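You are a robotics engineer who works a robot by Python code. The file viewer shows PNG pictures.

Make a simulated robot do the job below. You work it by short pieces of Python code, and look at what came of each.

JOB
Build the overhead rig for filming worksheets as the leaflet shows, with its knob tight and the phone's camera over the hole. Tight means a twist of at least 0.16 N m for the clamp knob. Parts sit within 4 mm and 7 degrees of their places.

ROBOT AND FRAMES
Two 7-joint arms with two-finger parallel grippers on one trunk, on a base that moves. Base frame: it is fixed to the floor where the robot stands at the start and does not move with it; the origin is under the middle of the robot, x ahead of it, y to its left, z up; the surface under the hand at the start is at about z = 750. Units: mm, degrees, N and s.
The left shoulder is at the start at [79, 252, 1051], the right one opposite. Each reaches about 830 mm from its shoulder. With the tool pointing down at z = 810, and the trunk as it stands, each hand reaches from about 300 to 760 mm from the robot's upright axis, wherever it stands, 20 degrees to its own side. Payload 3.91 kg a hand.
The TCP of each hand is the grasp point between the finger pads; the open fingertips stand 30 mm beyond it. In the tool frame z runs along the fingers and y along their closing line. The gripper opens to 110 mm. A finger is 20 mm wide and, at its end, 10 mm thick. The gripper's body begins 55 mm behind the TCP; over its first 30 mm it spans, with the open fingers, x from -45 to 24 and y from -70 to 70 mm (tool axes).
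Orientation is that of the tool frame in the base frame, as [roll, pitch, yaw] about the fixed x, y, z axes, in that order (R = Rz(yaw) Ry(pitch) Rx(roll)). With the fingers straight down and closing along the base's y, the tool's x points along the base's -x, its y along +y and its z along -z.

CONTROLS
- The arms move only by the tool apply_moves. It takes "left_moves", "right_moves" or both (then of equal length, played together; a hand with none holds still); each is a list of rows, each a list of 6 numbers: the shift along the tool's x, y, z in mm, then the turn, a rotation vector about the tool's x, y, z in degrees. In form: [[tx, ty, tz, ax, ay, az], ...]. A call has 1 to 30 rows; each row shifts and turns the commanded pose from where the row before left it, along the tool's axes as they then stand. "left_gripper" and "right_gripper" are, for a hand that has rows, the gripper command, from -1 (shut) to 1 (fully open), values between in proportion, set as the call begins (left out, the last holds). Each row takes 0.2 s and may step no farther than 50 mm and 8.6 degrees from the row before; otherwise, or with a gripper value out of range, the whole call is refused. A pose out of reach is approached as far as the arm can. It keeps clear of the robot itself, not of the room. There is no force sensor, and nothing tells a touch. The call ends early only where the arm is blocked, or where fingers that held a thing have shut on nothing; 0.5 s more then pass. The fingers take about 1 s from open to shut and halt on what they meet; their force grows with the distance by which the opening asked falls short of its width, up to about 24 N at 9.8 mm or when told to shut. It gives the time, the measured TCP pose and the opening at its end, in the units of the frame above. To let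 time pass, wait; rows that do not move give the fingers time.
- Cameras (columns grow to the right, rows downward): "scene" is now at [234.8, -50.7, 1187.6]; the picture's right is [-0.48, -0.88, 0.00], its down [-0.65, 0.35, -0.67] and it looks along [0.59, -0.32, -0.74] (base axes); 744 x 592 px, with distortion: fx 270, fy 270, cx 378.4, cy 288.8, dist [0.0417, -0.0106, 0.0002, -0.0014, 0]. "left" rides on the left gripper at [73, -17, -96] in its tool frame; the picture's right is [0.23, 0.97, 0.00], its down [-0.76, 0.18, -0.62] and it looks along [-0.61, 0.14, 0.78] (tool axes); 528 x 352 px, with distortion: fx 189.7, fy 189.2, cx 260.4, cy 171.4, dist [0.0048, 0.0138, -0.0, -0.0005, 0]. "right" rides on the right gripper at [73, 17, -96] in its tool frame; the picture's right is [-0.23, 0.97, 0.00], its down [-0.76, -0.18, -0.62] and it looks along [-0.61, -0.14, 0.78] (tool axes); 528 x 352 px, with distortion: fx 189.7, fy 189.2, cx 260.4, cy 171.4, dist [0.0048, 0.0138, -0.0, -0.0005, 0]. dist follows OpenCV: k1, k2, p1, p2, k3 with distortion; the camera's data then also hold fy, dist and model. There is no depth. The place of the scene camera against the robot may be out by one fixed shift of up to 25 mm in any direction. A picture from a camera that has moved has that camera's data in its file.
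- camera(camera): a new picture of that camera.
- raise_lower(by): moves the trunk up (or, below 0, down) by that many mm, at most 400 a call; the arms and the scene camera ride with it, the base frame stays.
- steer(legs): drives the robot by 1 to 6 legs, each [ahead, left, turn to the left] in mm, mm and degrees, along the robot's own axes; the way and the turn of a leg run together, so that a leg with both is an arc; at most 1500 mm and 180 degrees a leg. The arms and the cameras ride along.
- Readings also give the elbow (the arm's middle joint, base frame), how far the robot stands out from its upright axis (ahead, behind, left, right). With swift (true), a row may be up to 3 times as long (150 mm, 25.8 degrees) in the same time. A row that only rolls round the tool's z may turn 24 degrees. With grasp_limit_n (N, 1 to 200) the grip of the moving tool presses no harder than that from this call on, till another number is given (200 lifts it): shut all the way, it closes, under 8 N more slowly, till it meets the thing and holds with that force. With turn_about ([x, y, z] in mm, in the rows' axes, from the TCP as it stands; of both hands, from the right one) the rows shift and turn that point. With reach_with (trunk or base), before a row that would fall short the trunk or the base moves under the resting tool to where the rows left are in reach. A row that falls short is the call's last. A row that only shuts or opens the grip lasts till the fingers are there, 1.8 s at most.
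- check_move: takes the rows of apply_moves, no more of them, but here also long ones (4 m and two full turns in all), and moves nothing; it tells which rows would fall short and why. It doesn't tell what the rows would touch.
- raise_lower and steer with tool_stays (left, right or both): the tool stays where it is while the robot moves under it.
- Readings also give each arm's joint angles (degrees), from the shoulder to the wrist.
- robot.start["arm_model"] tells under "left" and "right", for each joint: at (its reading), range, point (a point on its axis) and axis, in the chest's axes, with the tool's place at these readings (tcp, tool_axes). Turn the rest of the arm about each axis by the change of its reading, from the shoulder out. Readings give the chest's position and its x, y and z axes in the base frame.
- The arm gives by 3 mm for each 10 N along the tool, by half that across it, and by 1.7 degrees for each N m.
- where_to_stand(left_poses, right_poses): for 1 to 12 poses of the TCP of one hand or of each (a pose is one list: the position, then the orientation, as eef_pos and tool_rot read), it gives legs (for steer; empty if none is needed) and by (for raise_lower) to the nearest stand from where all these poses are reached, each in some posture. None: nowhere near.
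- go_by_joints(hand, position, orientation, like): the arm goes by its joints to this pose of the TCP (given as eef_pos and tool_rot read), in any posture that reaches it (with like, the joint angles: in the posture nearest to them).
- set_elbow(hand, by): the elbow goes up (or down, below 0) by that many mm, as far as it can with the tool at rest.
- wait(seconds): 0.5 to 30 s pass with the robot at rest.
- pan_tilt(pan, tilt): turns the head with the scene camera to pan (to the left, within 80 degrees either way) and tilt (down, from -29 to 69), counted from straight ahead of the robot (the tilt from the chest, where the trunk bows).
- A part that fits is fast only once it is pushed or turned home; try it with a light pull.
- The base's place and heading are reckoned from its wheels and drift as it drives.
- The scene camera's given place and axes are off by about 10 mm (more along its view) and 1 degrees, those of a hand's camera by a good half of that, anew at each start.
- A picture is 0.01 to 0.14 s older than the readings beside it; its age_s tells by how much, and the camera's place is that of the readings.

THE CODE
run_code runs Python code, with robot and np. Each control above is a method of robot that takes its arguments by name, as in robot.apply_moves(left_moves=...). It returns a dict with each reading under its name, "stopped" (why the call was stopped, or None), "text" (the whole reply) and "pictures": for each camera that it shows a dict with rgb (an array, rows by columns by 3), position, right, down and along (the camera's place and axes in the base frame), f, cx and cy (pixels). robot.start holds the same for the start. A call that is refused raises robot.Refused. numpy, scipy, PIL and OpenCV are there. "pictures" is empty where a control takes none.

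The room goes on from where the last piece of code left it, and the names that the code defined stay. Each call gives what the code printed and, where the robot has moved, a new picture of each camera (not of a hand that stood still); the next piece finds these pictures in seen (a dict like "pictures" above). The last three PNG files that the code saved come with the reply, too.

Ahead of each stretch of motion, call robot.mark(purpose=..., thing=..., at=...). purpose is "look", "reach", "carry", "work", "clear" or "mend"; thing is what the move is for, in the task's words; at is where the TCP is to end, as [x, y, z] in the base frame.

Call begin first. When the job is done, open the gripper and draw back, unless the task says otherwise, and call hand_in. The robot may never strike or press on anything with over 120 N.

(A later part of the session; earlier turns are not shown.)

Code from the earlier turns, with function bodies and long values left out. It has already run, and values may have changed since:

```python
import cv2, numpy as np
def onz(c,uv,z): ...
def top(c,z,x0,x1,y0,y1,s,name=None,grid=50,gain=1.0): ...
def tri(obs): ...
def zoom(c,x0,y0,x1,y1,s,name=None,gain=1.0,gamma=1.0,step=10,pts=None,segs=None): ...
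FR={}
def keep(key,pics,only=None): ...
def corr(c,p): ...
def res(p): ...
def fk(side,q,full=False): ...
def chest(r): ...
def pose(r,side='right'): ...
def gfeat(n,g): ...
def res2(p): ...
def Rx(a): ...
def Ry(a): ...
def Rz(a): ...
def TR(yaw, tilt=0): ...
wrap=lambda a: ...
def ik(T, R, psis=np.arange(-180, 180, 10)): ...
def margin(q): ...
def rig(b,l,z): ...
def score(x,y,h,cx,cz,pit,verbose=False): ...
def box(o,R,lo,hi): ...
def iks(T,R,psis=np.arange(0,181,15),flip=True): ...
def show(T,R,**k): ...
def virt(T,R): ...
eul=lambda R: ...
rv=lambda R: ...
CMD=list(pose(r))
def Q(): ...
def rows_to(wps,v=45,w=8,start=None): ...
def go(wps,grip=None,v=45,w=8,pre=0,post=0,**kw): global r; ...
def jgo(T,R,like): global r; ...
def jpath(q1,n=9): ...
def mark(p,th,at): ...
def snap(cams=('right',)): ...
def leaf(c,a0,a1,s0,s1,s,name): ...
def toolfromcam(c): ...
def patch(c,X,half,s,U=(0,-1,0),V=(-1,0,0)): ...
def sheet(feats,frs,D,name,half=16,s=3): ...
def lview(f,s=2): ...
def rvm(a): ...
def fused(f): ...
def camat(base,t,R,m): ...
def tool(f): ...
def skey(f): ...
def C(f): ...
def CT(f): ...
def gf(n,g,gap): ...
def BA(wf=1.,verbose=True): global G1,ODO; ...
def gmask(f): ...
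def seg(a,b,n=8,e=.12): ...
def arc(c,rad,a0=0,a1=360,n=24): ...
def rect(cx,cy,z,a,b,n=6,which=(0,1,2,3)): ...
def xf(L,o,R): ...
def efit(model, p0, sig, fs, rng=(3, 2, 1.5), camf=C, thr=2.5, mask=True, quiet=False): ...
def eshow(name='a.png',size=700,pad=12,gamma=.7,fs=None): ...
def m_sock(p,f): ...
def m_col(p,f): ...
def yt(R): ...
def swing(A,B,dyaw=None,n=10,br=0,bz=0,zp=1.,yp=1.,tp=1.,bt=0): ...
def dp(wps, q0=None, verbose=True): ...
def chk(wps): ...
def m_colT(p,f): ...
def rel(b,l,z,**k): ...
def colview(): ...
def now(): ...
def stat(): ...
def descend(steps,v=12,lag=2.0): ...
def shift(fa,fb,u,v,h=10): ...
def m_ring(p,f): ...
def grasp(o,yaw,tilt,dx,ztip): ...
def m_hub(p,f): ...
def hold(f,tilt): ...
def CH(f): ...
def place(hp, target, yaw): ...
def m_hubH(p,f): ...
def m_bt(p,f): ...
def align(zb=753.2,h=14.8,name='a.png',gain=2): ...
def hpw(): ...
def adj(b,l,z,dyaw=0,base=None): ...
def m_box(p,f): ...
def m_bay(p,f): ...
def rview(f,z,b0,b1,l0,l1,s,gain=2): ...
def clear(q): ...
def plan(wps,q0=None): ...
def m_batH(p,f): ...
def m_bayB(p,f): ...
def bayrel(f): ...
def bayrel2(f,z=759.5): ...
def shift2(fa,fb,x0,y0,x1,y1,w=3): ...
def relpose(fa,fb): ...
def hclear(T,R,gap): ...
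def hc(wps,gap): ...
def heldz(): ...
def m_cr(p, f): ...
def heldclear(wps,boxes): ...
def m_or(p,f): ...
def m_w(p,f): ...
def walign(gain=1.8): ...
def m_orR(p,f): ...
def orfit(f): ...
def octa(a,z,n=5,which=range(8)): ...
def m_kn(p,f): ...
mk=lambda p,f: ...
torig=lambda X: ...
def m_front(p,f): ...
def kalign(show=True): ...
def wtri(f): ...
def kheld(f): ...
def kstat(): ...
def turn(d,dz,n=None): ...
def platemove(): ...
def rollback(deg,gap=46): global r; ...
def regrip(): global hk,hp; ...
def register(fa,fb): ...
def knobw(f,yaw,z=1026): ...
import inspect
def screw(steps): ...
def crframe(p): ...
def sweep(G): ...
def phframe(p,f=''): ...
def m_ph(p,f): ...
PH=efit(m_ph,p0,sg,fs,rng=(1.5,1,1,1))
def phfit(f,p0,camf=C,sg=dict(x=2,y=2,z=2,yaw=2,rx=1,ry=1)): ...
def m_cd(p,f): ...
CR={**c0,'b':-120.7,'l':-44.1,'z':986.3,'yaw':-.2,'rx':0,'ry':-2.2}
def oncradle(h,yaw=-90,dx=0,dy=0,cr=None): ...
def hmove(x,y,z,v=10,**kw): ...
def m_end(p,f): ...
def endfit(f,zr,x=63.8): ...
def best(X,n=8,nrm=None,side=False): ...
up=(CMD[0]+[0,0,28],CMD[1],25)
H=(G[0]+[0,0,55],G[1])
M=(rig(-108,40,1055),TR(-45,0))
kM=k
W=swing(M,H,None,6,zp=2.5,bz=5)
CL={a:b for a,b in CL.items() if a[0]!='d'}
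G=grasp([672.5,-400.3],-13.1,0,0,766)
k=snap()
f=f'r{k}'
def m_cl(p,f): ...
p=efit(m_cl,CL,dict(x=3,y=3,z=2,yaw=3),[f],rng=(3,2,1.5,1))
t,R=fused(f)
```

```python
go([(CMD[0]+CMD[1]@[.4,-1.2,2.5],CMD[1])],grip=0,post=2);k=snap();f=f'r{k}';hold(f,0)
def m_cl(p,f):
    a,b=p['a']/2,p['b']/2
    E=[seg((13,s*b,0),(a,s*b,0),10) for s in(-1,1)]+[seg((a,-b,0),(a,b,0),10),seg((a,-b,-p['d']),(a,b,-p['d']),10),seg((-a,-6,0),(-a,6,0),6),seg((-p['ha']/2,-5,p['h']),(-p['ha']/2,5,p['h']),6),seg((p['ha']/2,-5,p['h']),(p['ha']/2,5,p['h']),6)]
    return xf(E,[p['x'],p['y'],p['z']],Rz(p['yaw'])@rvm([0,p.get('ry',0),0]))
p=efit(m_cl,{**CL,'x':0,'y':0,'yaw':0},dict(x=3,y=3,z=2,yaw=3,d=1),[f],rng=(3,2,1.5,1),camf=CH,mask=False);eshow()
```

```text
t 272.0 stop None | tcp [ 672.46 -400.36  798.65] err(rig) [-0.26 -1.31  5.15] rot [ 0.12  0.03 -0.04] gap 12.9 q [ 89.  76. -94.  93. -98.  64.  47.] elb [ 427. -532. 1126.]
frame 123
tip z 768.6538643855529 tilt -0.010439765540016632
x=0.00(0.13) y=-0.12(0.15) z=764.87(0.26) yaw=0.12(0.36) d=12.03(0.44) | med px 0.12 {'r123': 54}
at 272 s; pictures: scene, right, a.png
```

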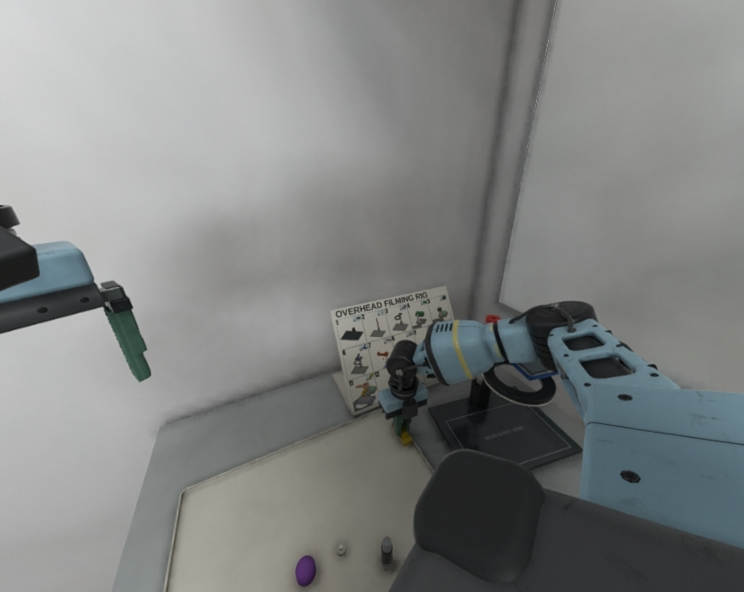

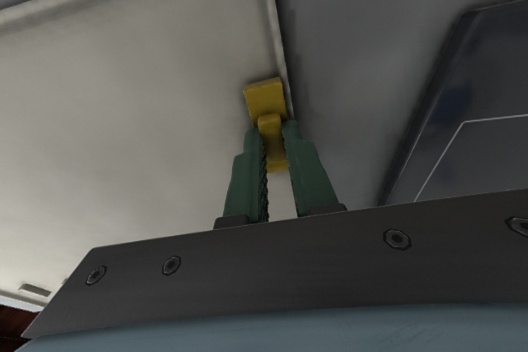

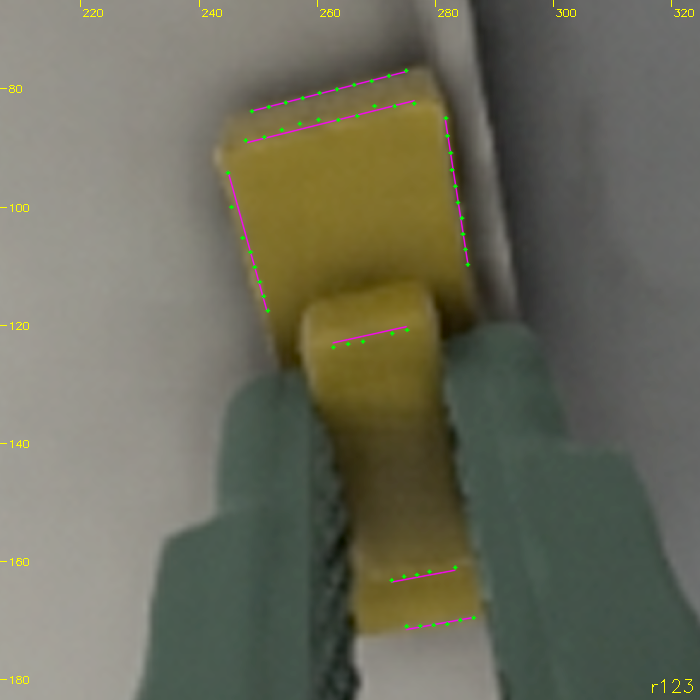

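```python
CLH=p;hp=np.array([0,0,753.0]);Rh=np.eye(3);o=rig(-120.5,-44,990)
for f in('r119','r120'):
    q=phfit(f,{**PH,'x':o[0],'y':o[1],'z':990,'yaw':-110.4,'rx':2.3,'ry':0});print(torig(phframe(q)[0]))
PT={**CR,'b':-120.7,'l':-44.2,'z':990.3,'yaw':-.15,'ry':-2.3}
up=(CMD[0]+[0,0,40],CMD[1],30);M=place(hp,rig(-118,40,1022),-18)
W=[up]+swing(up,M,None,6,zp=2.5,bz=5)+[oncradle(20,0,cr=PT),(*oncradle(3,0,cr=PT),12)];hc(W,14);heldclear(W,[([-33,-12,0],[33,12,24])])
if plan(W):
    mark('carry','clip',oncradle(-9.5,0,cr=PT)[0]);go(W);k=snap(('right','scene'));f=f'r{k}';heldz();zoom(C(f),160,50,390,200,6,'a.png',gamma=.7)
```

```text
x=483.05(0.07) y=-645.67(0.03) z=990.82(0.16) yaw=-110.48(0.07) rx=2.59(0.46) ry=0.47(0.18) | med px 0.14 {'r119': 84}
[-121.4   -44.86  990.82]
x=484.62(0.09) y=-644.88(0.05) z=991.15(0.22) yaw=-110.64(0.11) rx=3.51(0.22) ry=1.02(0.22) | med px 0.12 {'r120': 69}
[-120.2   -43.57  991.15]
hand clear [94, 73, 43, 57, 55, 55, 46, 35, 18]
held clear [87, 136, 87, 54, 37, 48, 31, 17, 0]
margin [42, 33, 30, 28, 28, 28, 25, 20, 21] 
psi [85, 80, 80, 80, 80, 80, 80, 80, 80] maxstep 22 
clear [46, 83, 121, 152, 165, 171, 174, 170, 155] 
end q [ 89. 126. -73. 101. -77.  82.  12.]
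11 every row is in reach
t 275.9 stop None | tcp [ 482.27 -644.22 1040.46] err(rig) [0.02 0.43 1.55] rot [-0.1  -0.14 -0.46] gap 12.9 q [106. 124. -78. 101. -86.  93.  14.] elb [ 178. -574. 1200.]
frame 124
held [-120.69  -43.87  994.85]
at 276 s; pictures: scene, right, a.png
```

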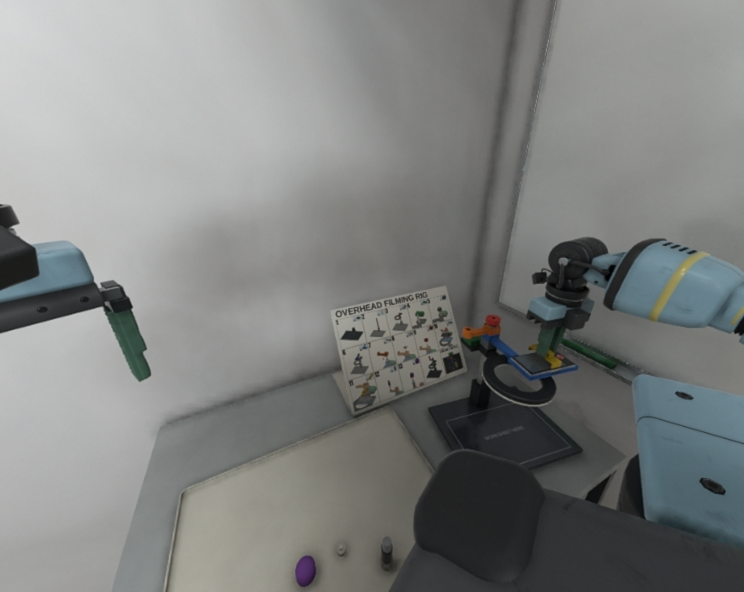

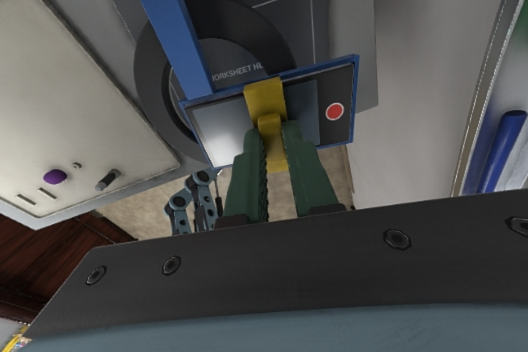

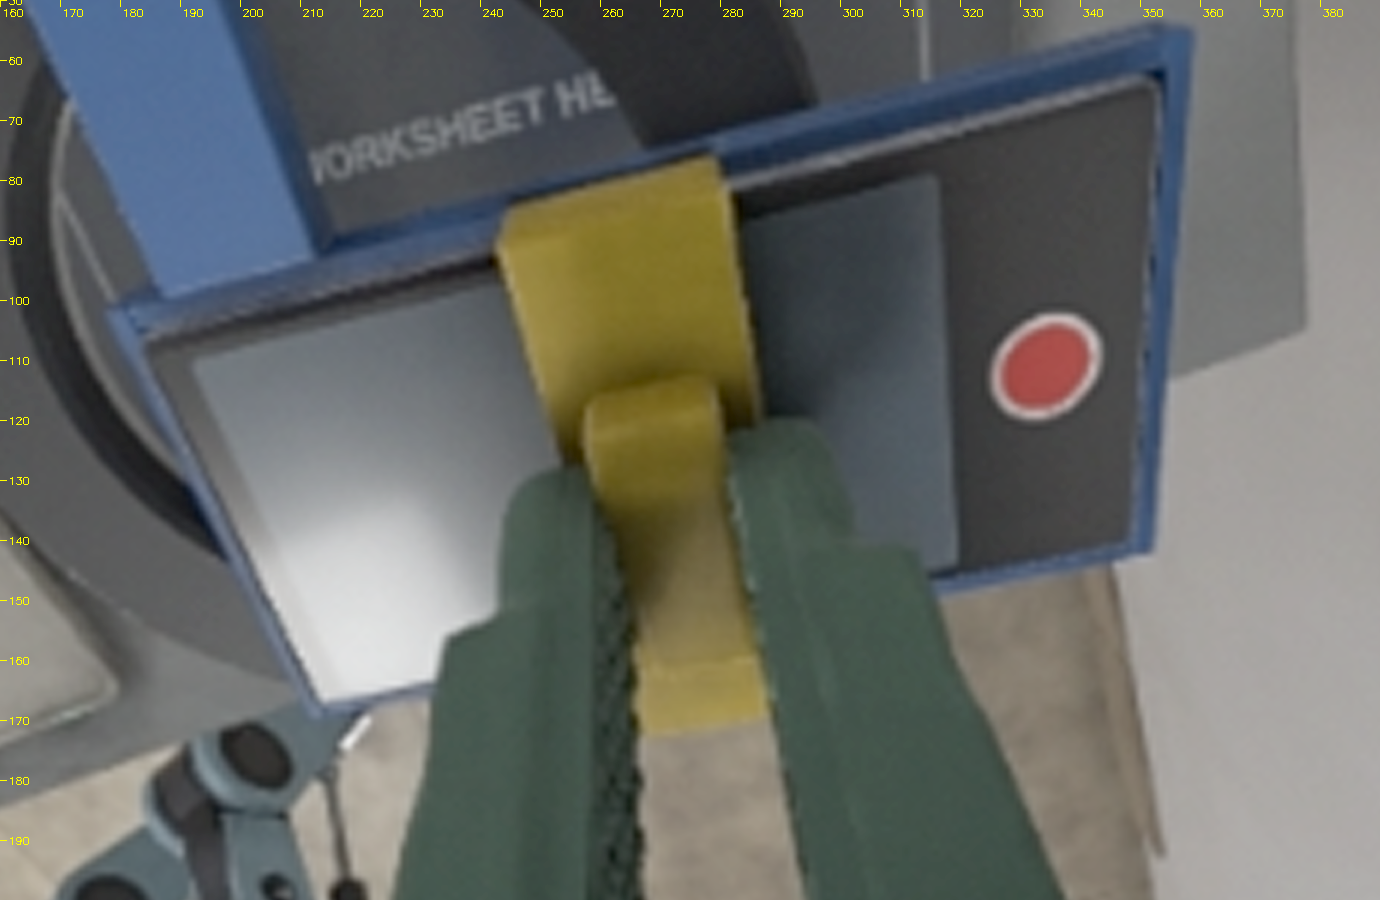

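```python
def m_c2(p,f):
    A,B,h=p['A']/2,p['B']/2,p['h']
    E=[seg((-A,s*B,0),(A,s*B,0),14) for s in(-1,1)]+[seg((-A,-B,0),(-A,-32,0),10),seg((-A,44,0),(-A,B,0),8),seg((A,-B,-h),(A,-14,-h),14),seg((A,12,-h),(A,32,-h),8)]
    return xf(E,[p['x'],p['y'],p['z']],Rz(p['yaw'])@rvm([p['rx'],p['ry'],0]))
def c2fit(f,z): return efit(m_c2,dict(x=0,y=0,z=z,yaw=0,rx=0,ry=0,A=65.2,B=126,h=9.5),dict(x=3,y=3,z=3,yaw=2,rx=1,ry=.7),[f],camf=CH,rng=(3,2,1.5,1))
q=c2fit(f,744);eshow('a.png',1100)
p=phfit(f,{**PH,'x':0,'y':0,'z':749,'yaw':-90,'rx':0,'ry':0},CH)
p=efit(m_cl,CLH,dict(x=3,y=3,yaw=3,a=1,b=1),[f],rng=(2,1.5,1),camf=CH,mask=False);eshow('b.png')
```

```text
x=-2.13(0.09) y=0.67(0.14) z=742.00(0.15) yaw=0.83(0.14) rx=-2.54(0.26) ry=-1.66(0.32) | med px 0.17 {'r124': 68}
x=-0.32(0.10) y=0.62(0.09) z=748.32(0.13) yaw=-90.26(0.13) rx=1.06(0.45) ry=0.18(0.28) | med px 0.15 {'r124': 79}
x=-0.16(0.08) y=0.04(0.15) yaw=0.47(0.36) a=66.52(0.17) b=23.27(0.08) | med px 0.11 {'r124': 51}
at 276 s; pictures: a.png, b.png
```

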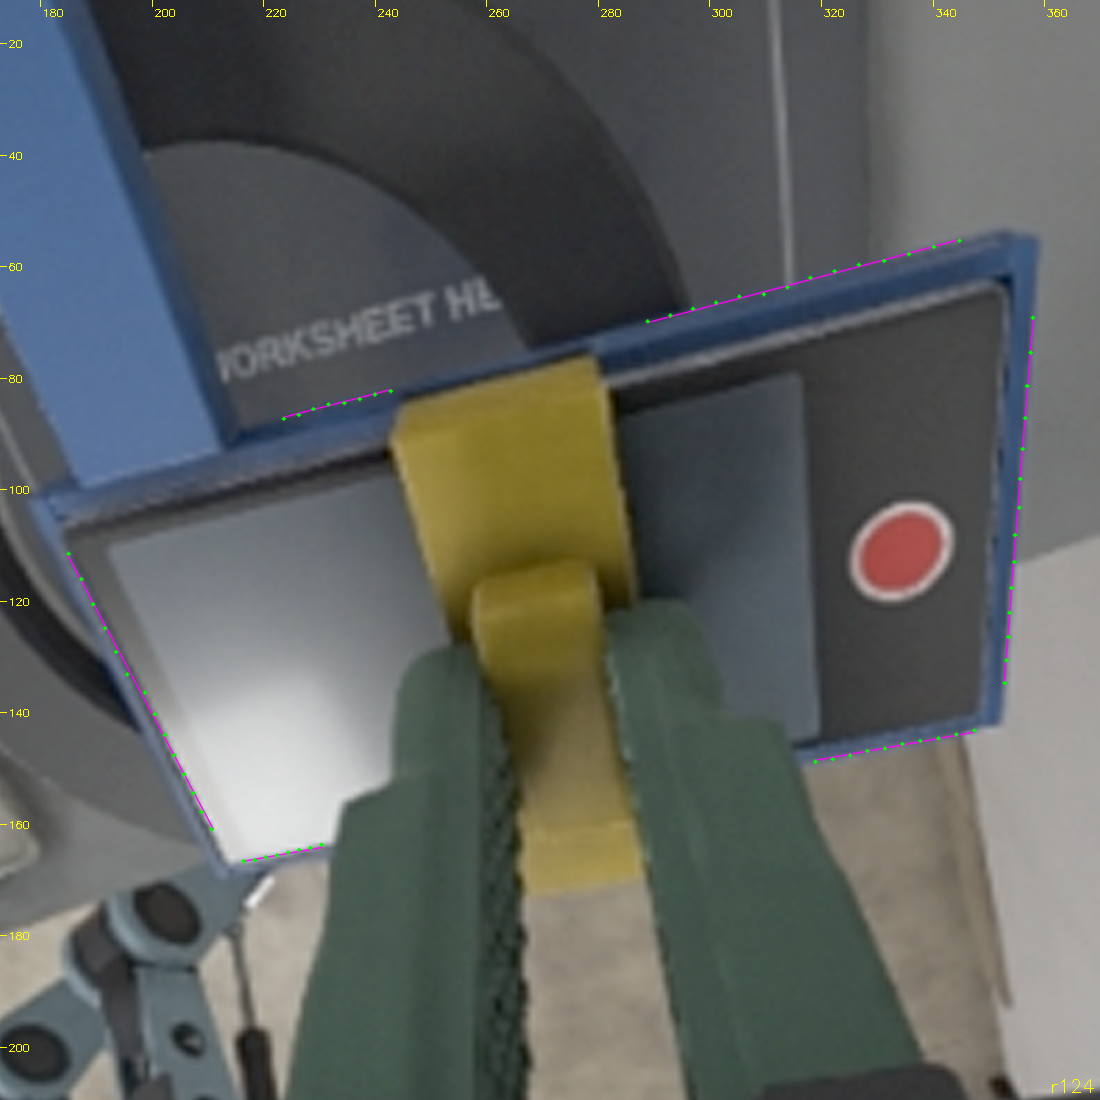

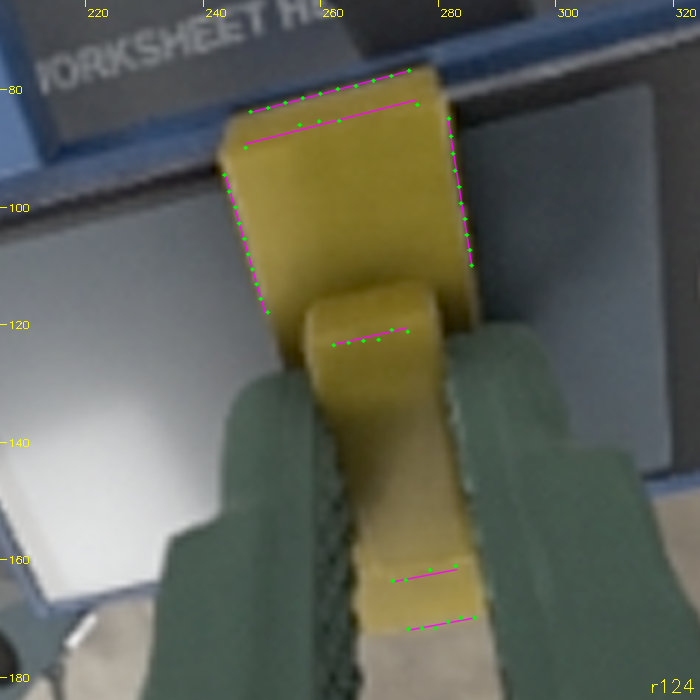

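```python
def chan(f,w,off=0,g=3):
    im=FR[f]['rgb'].astype(float);v=(im@np.array(w,float))/(im.sum(2)+60)*255;v=np.clip((v-off)*g,0,160).astype(np.uint8);FR['tmp']={**FR[f],'rgb':np.dstack([v]*3)};return 'tmp'
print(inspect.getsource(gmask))
def c2fit(f,z):
    t=chan(f,[-1,0,1],2,4)
    try: return efit(m_c2,dict(x=0,y=0,z=z,yaw=0,rx=0,ry=0,A=65.2,B=126,h=9.5),dict(x=3,y=3,z=3,yaw=2,rx=.5,ry=.5),[t],camf=CH,rng=(3,2,1.5,1),mask=False)
    finally: FR.pop('tmp')
q=c2fit(f,744)
print(onz(CH(f),[(178.2,101.5),(212.5,169.7),(352,141.8),(358.8,55.3)],744.3))
top(CH(f),744.3,15,45,-30,30,20,'a.png',grid=5,gain=2)
```

```text
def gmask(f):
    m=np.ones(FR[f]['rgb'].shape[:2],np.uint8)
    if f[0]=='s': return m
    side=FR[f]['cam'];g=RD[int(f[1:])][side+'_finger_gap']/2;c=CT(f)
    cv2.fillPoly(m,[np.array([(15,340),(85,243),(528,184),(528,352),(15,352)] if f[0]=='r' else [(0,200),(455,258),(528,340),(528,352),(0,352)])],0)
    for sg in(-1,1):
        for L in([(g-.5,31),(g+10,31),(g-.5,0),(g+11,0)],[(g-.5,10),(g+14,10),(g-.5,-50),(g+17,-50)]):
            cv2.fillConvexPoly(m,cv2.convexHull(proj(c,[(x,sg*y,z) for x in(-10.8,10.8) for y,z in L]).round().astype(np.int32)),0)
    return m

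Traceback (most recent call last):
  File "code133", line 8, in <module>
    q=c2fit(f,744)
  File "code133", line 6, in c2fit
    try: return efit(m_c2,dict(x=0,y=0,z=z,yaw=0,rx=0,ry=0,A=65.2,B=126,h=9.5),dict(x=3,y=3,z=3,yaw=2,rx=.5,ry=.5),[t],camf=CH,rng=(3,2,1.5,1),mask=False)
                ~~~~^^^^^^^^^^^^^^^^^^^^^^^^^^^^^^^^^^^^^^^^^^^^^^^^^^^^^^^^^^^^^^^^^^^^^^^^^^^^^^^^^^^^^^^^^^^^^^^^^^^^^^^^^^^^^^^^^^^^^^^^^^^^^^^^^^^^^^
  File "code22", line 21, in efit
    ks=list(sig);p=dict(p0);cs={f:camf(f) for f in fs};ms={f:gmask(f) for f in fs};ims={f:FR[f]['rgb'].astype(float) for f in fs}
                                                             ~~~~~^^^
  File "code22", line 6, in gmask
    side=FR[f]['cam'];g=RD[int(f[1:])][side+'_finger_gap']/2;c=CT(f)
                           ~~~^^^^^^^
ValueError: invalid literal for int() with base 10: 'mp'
at 276 s; pictures: none, as the robot has not moved
```

```python
import contextlib
@contextlib.contextmanager
def chan(f,w,off=0,g=3):
    old=FR[f]['rgb'];im=old.astype(float);v=(im@np.array(w,float))/(im.sum(2)+60)*255;FR[f]['rgb']=np.dstack([np.clip((v-off)*g,0,200).astype(np.uint8)]*3)
    try: yield
    finally: FR[f]['rgb']=old
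def c2fit(f,z):
    with chan(f,[-1,0,1],0,3): return efit(m_c2,dict(x=0,y=0,z=z,yaw=0,rx=0,ry=0,A=65.2,B=126,h=9.5),dict(x=3,y=3,z=3,yaw=2,rx=.5,ry=.5),[f],camf=CH,rng=(3,2,1.5,1),mask=False)
q=c2fit(f,744);eshow('b.png',1000)
print(onz(CH(f),[(178.2,101.5),(212.5,169.7),(352,141.8),(358.8,55.3)],744.3))
top(CH(f),744.3,15,45,-30,30,20,'a.png',grid=5,gain=2)
```

```text
x=-1.64(0.07) y=0.26(0.15) z=744.99(0.15) yaw=-0.21(0.13) rx=1.81(0.26) ry=-1.36(0.31) | med px 0.16 {'r124': 67}
[[ 30.88  62.91 744.3 ]
 [-34.24  62.98 744.3 ]
 [-32.77 -62.44 744.3 ]
 [ 31.06 -62.16 744.3 ]]
at 276 s; pictures: b.png, a.png
```

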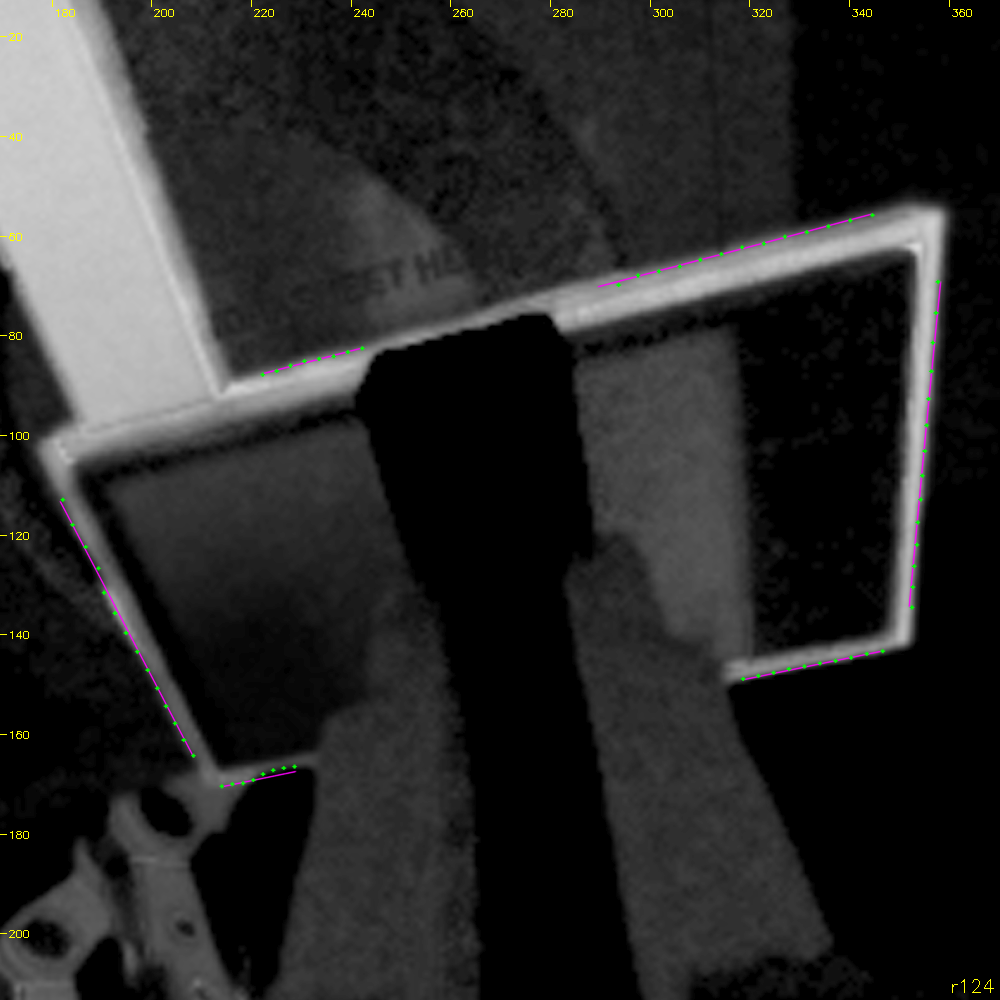

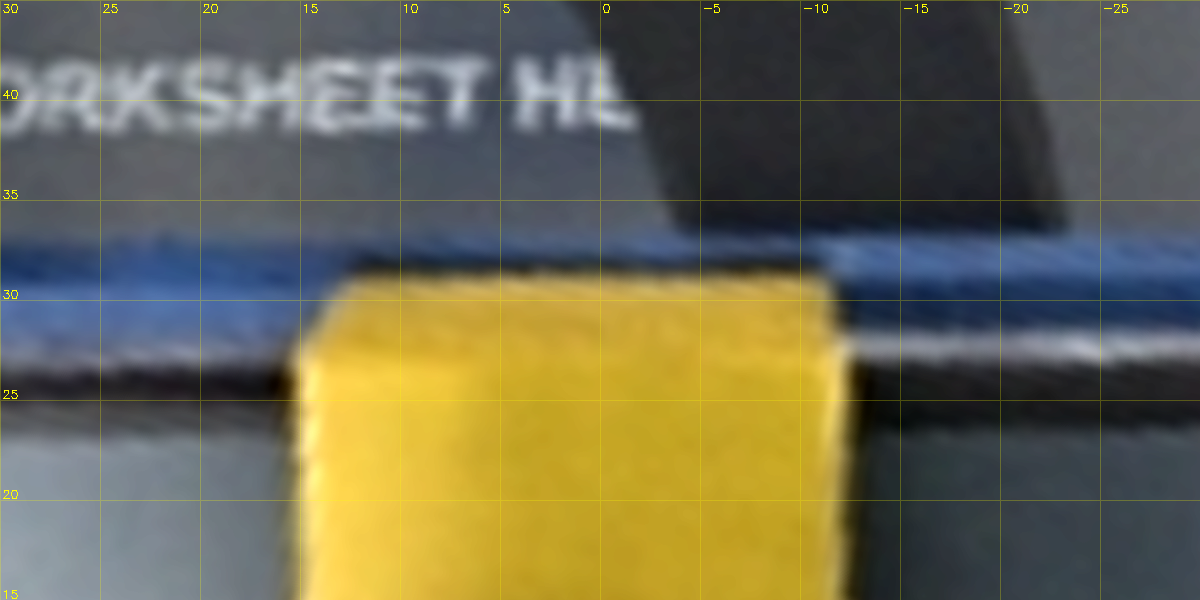

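```python
def cstat(zp):
    k=snap();f=f'r{k}';heldz()
    p=phfit(f,{**PH,'x':0.5,'y':0,'z':zp,'yaw':-90,'rx':.5,'ry':0},CH,dict(x=2,y=2,z=3,yaw=2));print('clip in hand',shift2('r124',f,250,100,284,135))
    zoom(C(f),160,50,390,200,6,'a.png',gamma=.7);return f,p
f='r124';p=phfit(f,{**PH,'x':0.5,'y':0,'z':748.3,'yaw':-90,'rx':.5,'ry':0},CH,dict(x=2,y=2,z=3,yaw=2))
hmove(-1.3,.3,-4);f,p=cstat(752.3)
```

```text
x=0.12(0.09) y=0.70(0.05) z=748.38(0.15) yaw=-90.59(0.10) | med px 0.21 {'r124': 82}
t 276.5 stop None | tcp [ 481.5  -644.28 1036.77] err(rig) [ 0.45 -0.2   1.91] rot [-0.16 -0.12 -0.45] gap 12.9 q [106. 124. -78. 101. -86.  92.  14.] elb [ 174. -573. 1200.]
frame 125
held [-121.41  -44.24  991.16]
x=0.45(0.08) y=-0.12(0.05) z=751.21(0.14) yaw=-90.12(0.09) | med px 0.17 {'r125': 78}
clip in hand (0.0, 0.0, 1.0)
at 276 s; pictures: scene, right, a.png
```

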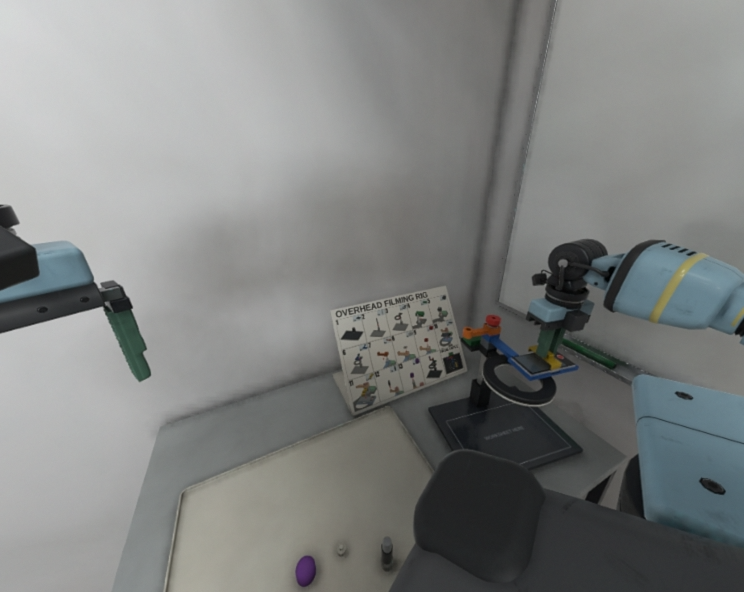

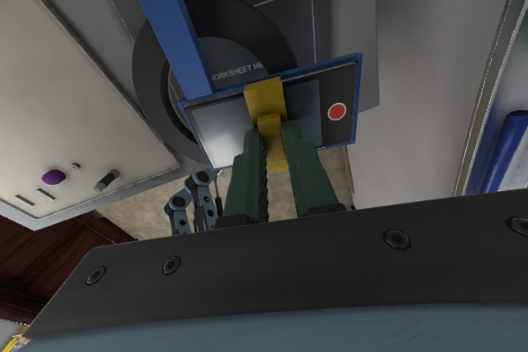

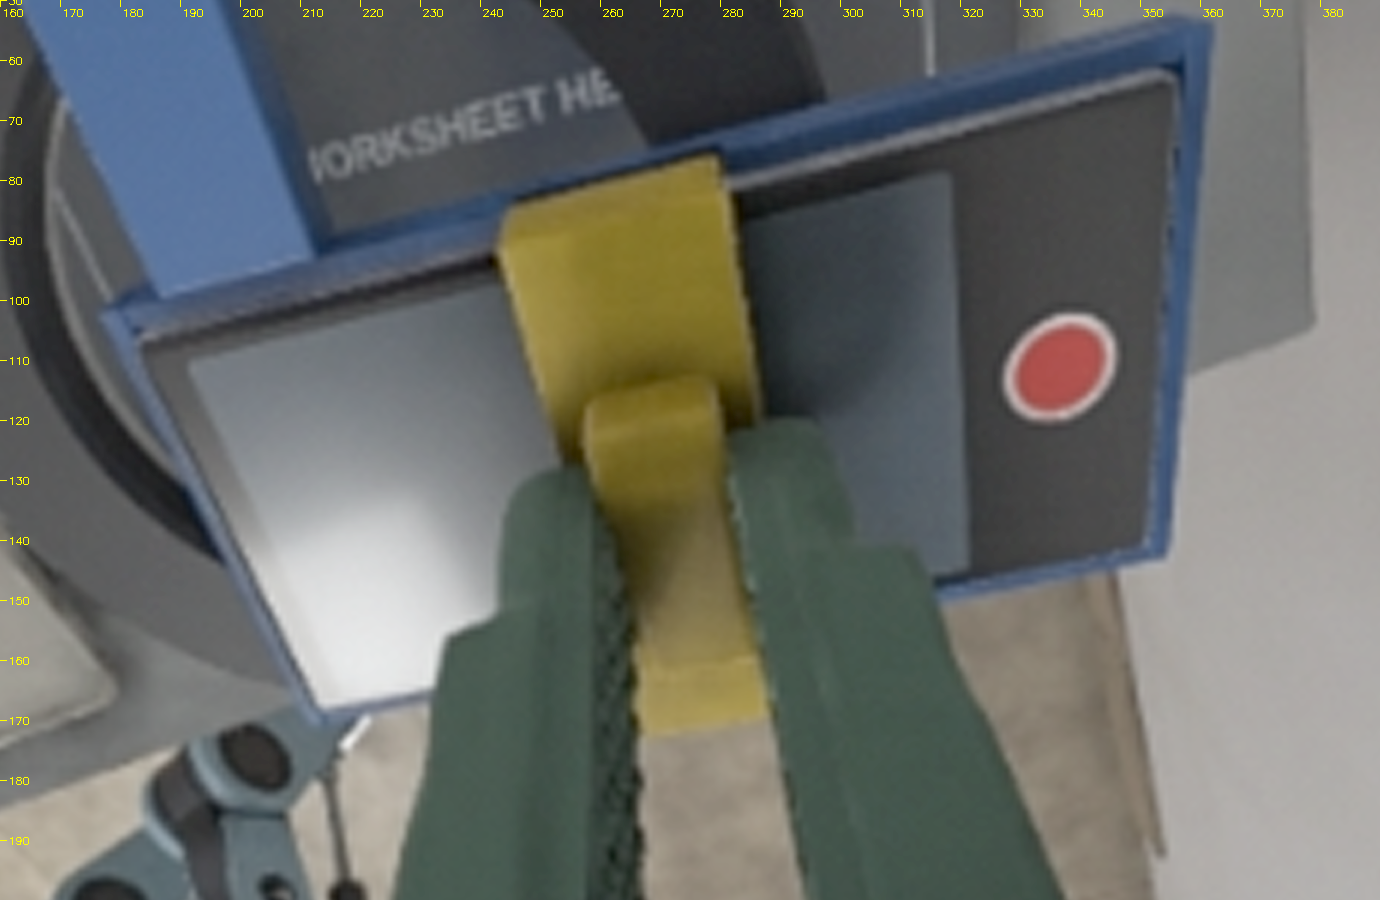

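```python
hmove(-.4,-.15,-5,v=6);f,p=cstat(756)
```

```text
t 277.2 stop None | tcp [ 480.36 -643.93 1032.55] err(rig) [-0.55 -0.11  2.69] rot [-0.09 -0.17 -0.49] gap 12.9 q [106. 124. -79. 102. -86.  91.  14.] elb [ 172. -575. 1202.]
frame 126
held [-122.57  -44.25  986.94]
x=1.28(0.08) y=0.41(0.05) z=755.65(0.13) yaw=-89.37(0.09) | med px 0.24 {'r126': 80}
clip in hand (0.0, 0.05, 1.0)
at 277 s; pictures: scene, right, a.png
```

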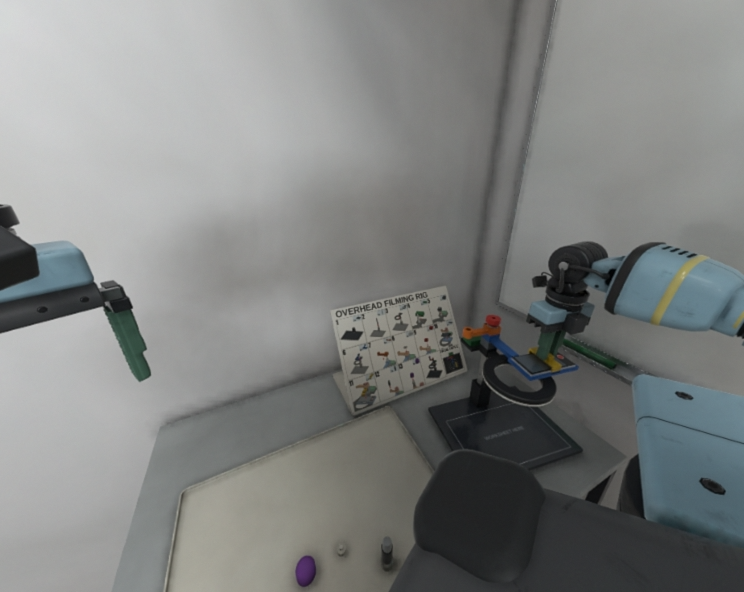

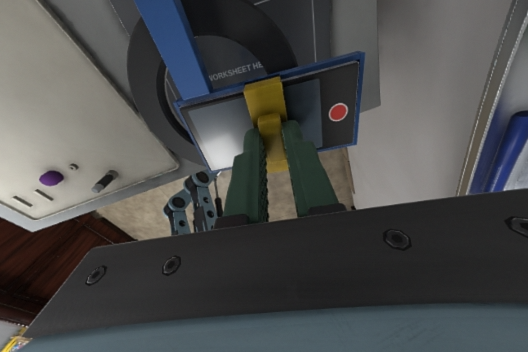

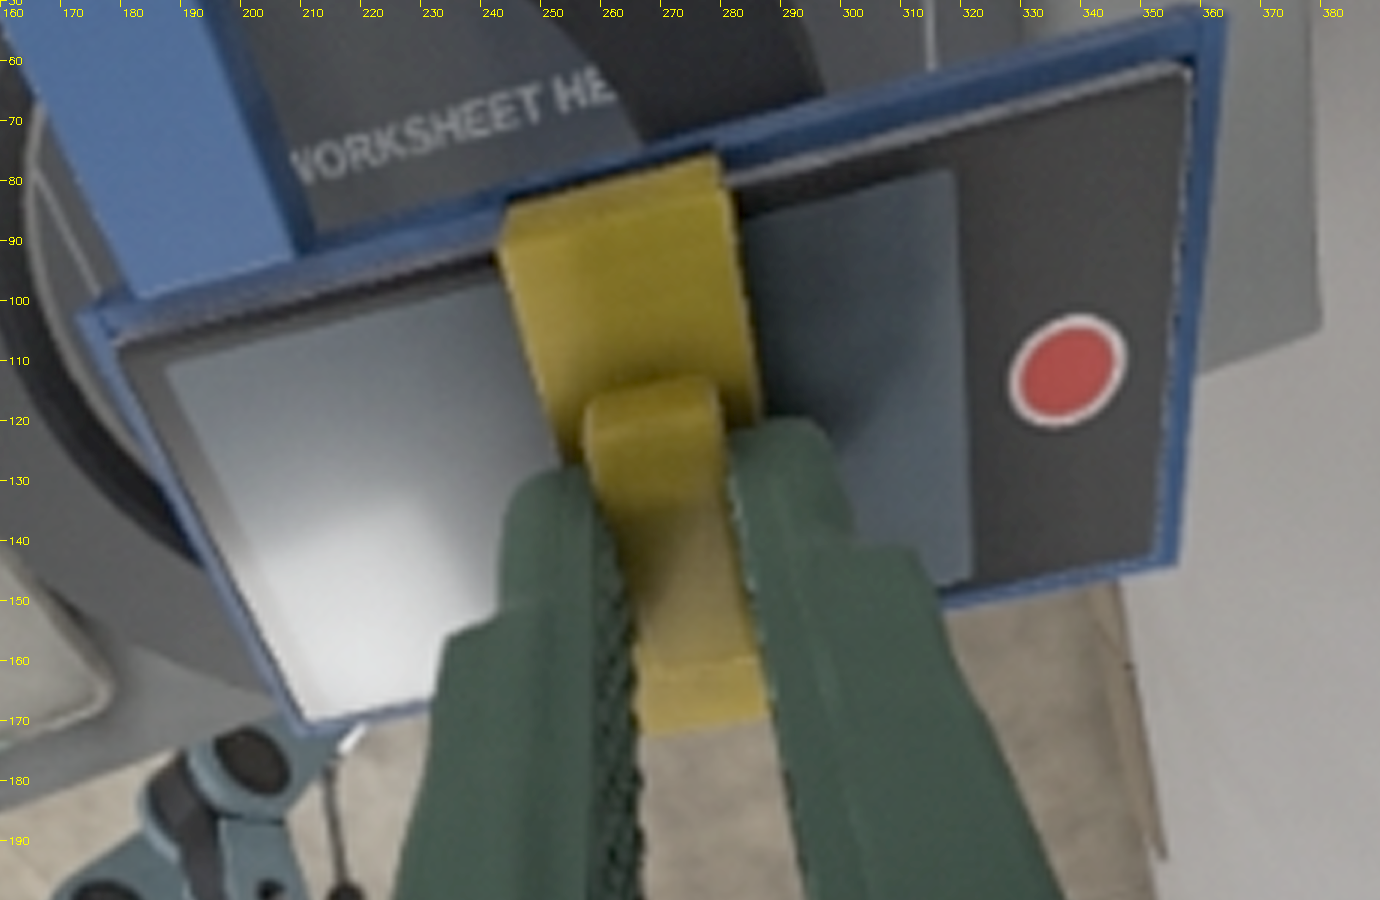

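```python
hmove(.2,0,-4.5,v=6);f,p=cstat(759.5)
```

```text
t 277.6 stop None | tcp [ 480.96 -643.94 1027.71] err(rig) [-0.36  0.08  2.35] rot [-0.22 -0.13 -0.43] gap 12.9 q [106. 124. -80. 102. -86.  90.  14.] elb [ 173. -576. 1199.]
frame 127
held [-122.03  -44.15  982.1 ]
x=1.22(0.07) y=0.20(0.05) z=761.06(0.12) yaw=-89.38(0.09) | med px 0.24 {'r127': 81}
clip in hand (0.0, 0.1, 0.99)
at 278 s; pictures: scene, right, a.png
```

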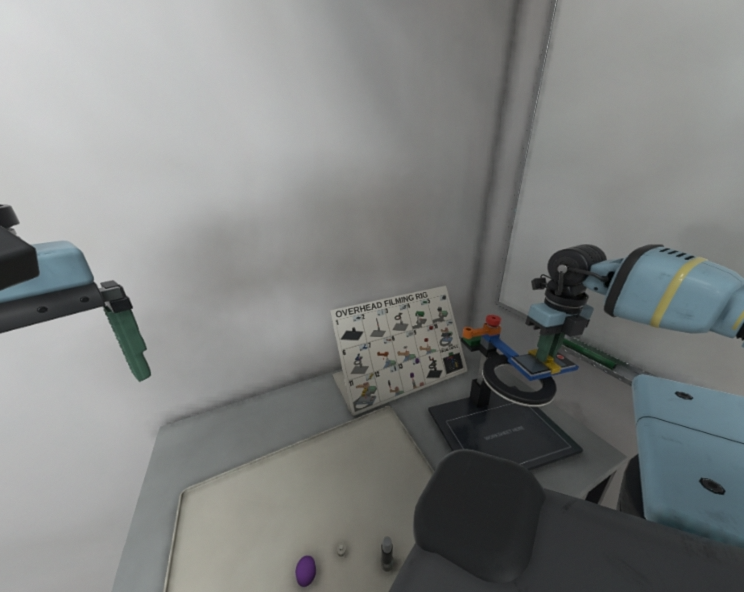

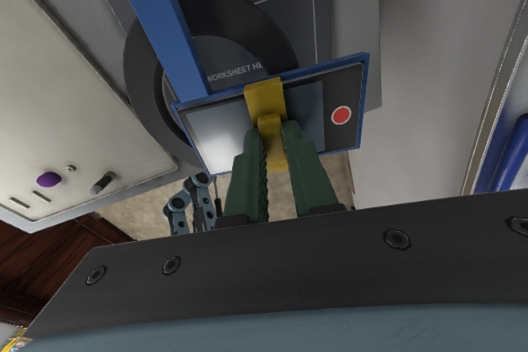

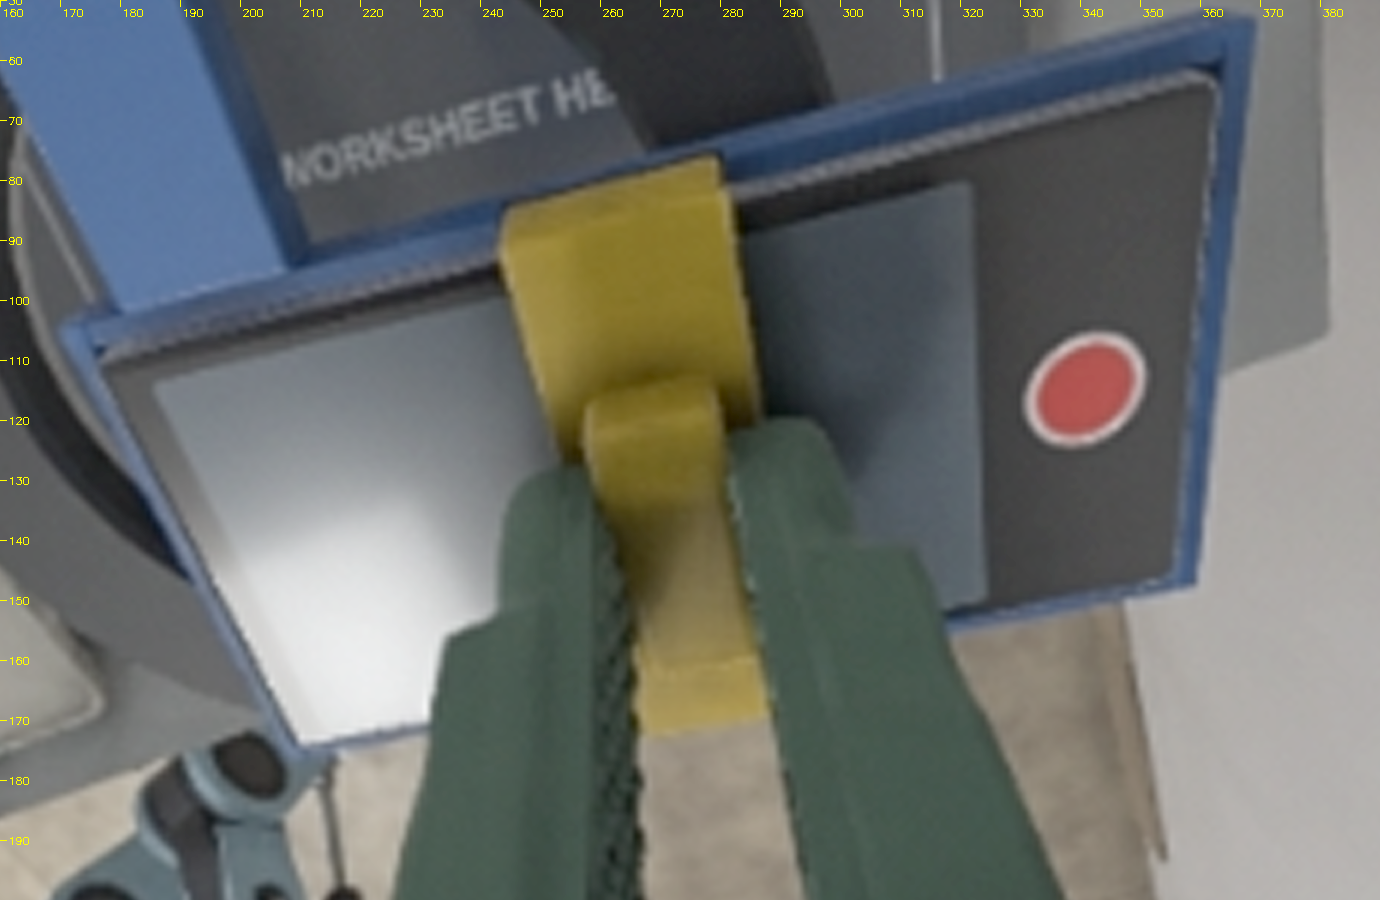

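```python
mark('work','clip',CMD[0]+[0,0,-5])
hmove(.1,0,-4.5,v=6);f,p=cstat(763);k=snap(('scene',));print(platemove())
```

```text
t 278.1 stop None | tcp [ 480.77 -643.95 1025.37] err(rig) [-0.81  0.01  4.5 ] rot [-0.03 -0.33 -0.42] gap 12.9 q [106. 124. -81. 102. -86.  90.  14.] elb [ 174. -575. 1199.]
frame 128
held [-122.04  -44.08  979.77]
x=0.88(0.07) y=0.40(0.06) z=762.46(0.12) yaw=-89.37(0.09) | med px 0.25 {'r128': 83}
clip in hand (-0.05, 0.15, 0.98)
frame 129
3.6458880948268284
at 278 s; pictures: scene, a.png
```

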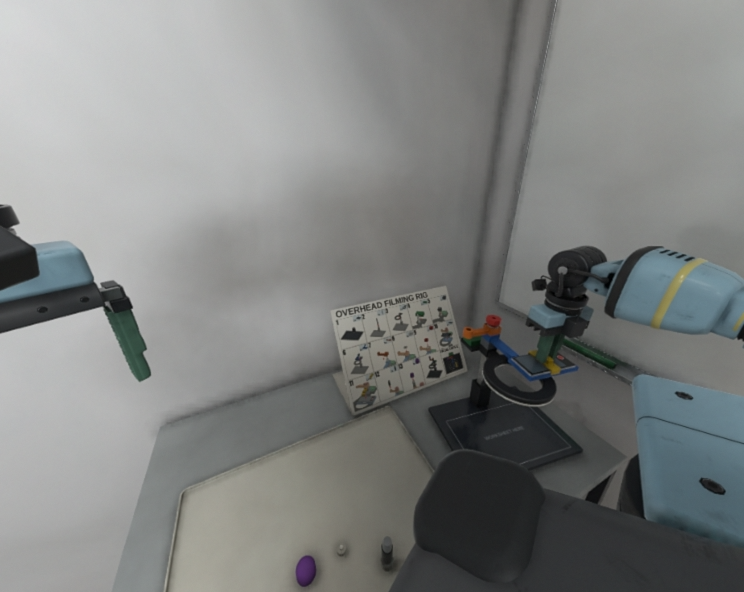

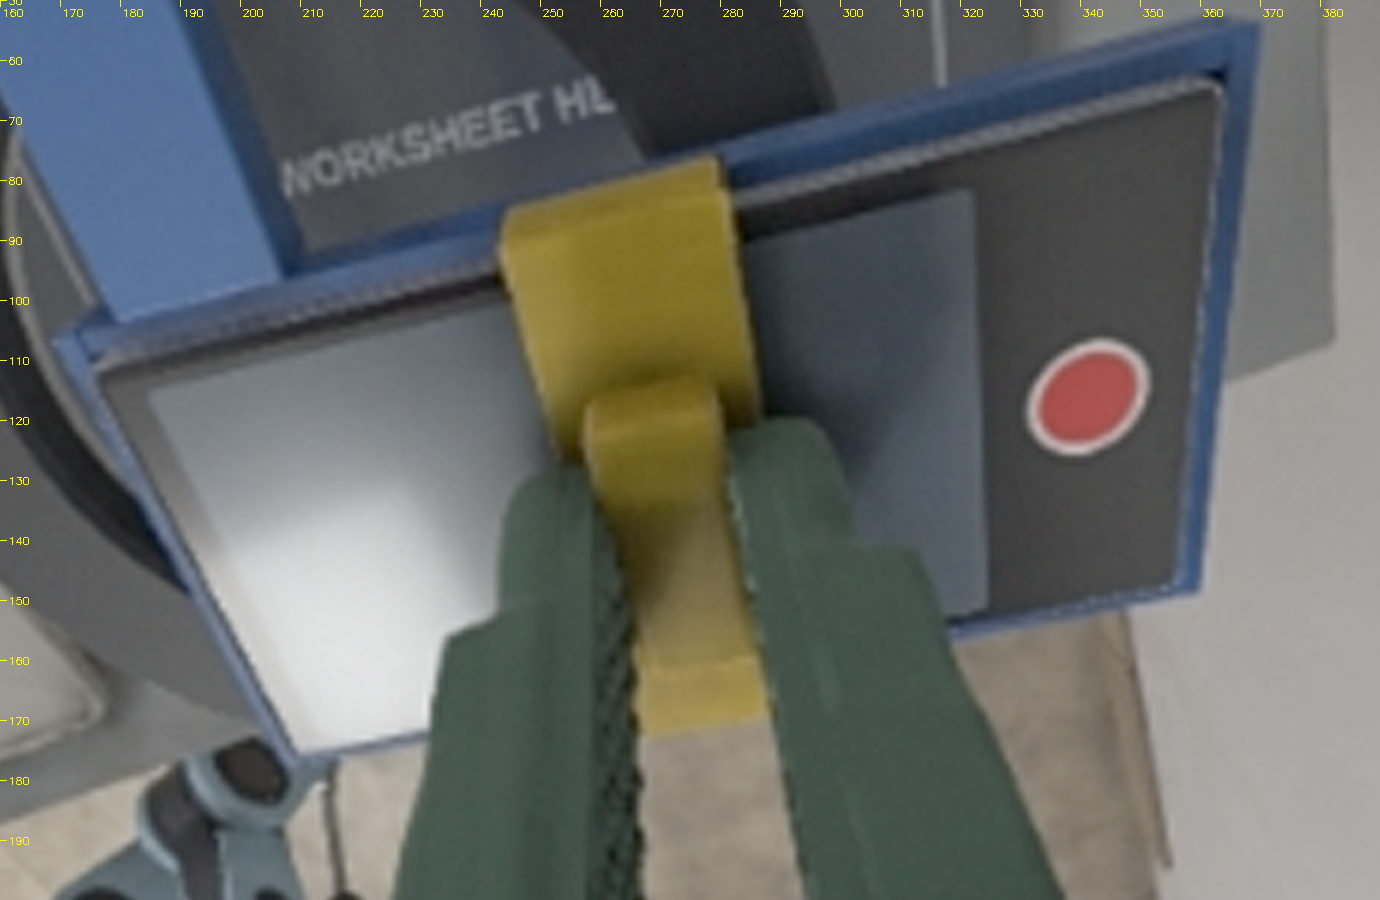

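```python
hmove(0,0,-3.5,v=6);f,p=cstat(763);print('phone vs before',shift2('r128',f,328,100,352,130),shift2('r128',f,165,98,195,125))
```

```text
t 278.6 stop None | tcp [ 480.87 -644.19 1023.1 ] err(rig) [-0.77 -0.18  5.72] rot [-0.01 -0.62 -0.45] gap 12.9 q [106. 124. -81. 102. -86.  89.  14.] elb [ 174. -575. 1199.]
frame 130
held [-121.63  -44.25  977.51]
x=0.83(0.07) y=0.44(0.05) z=762.28(0.12) yaw=-89.41(0.09) | med px 0.29 {'r130': 81}
clip in hand (-0.05, 0.2, 0.98)
phone vs before (-0.1, -0.05, 1.0) (-0.35, 0.15, 0.99)
at 279 s; pictures: scene, a.png
```

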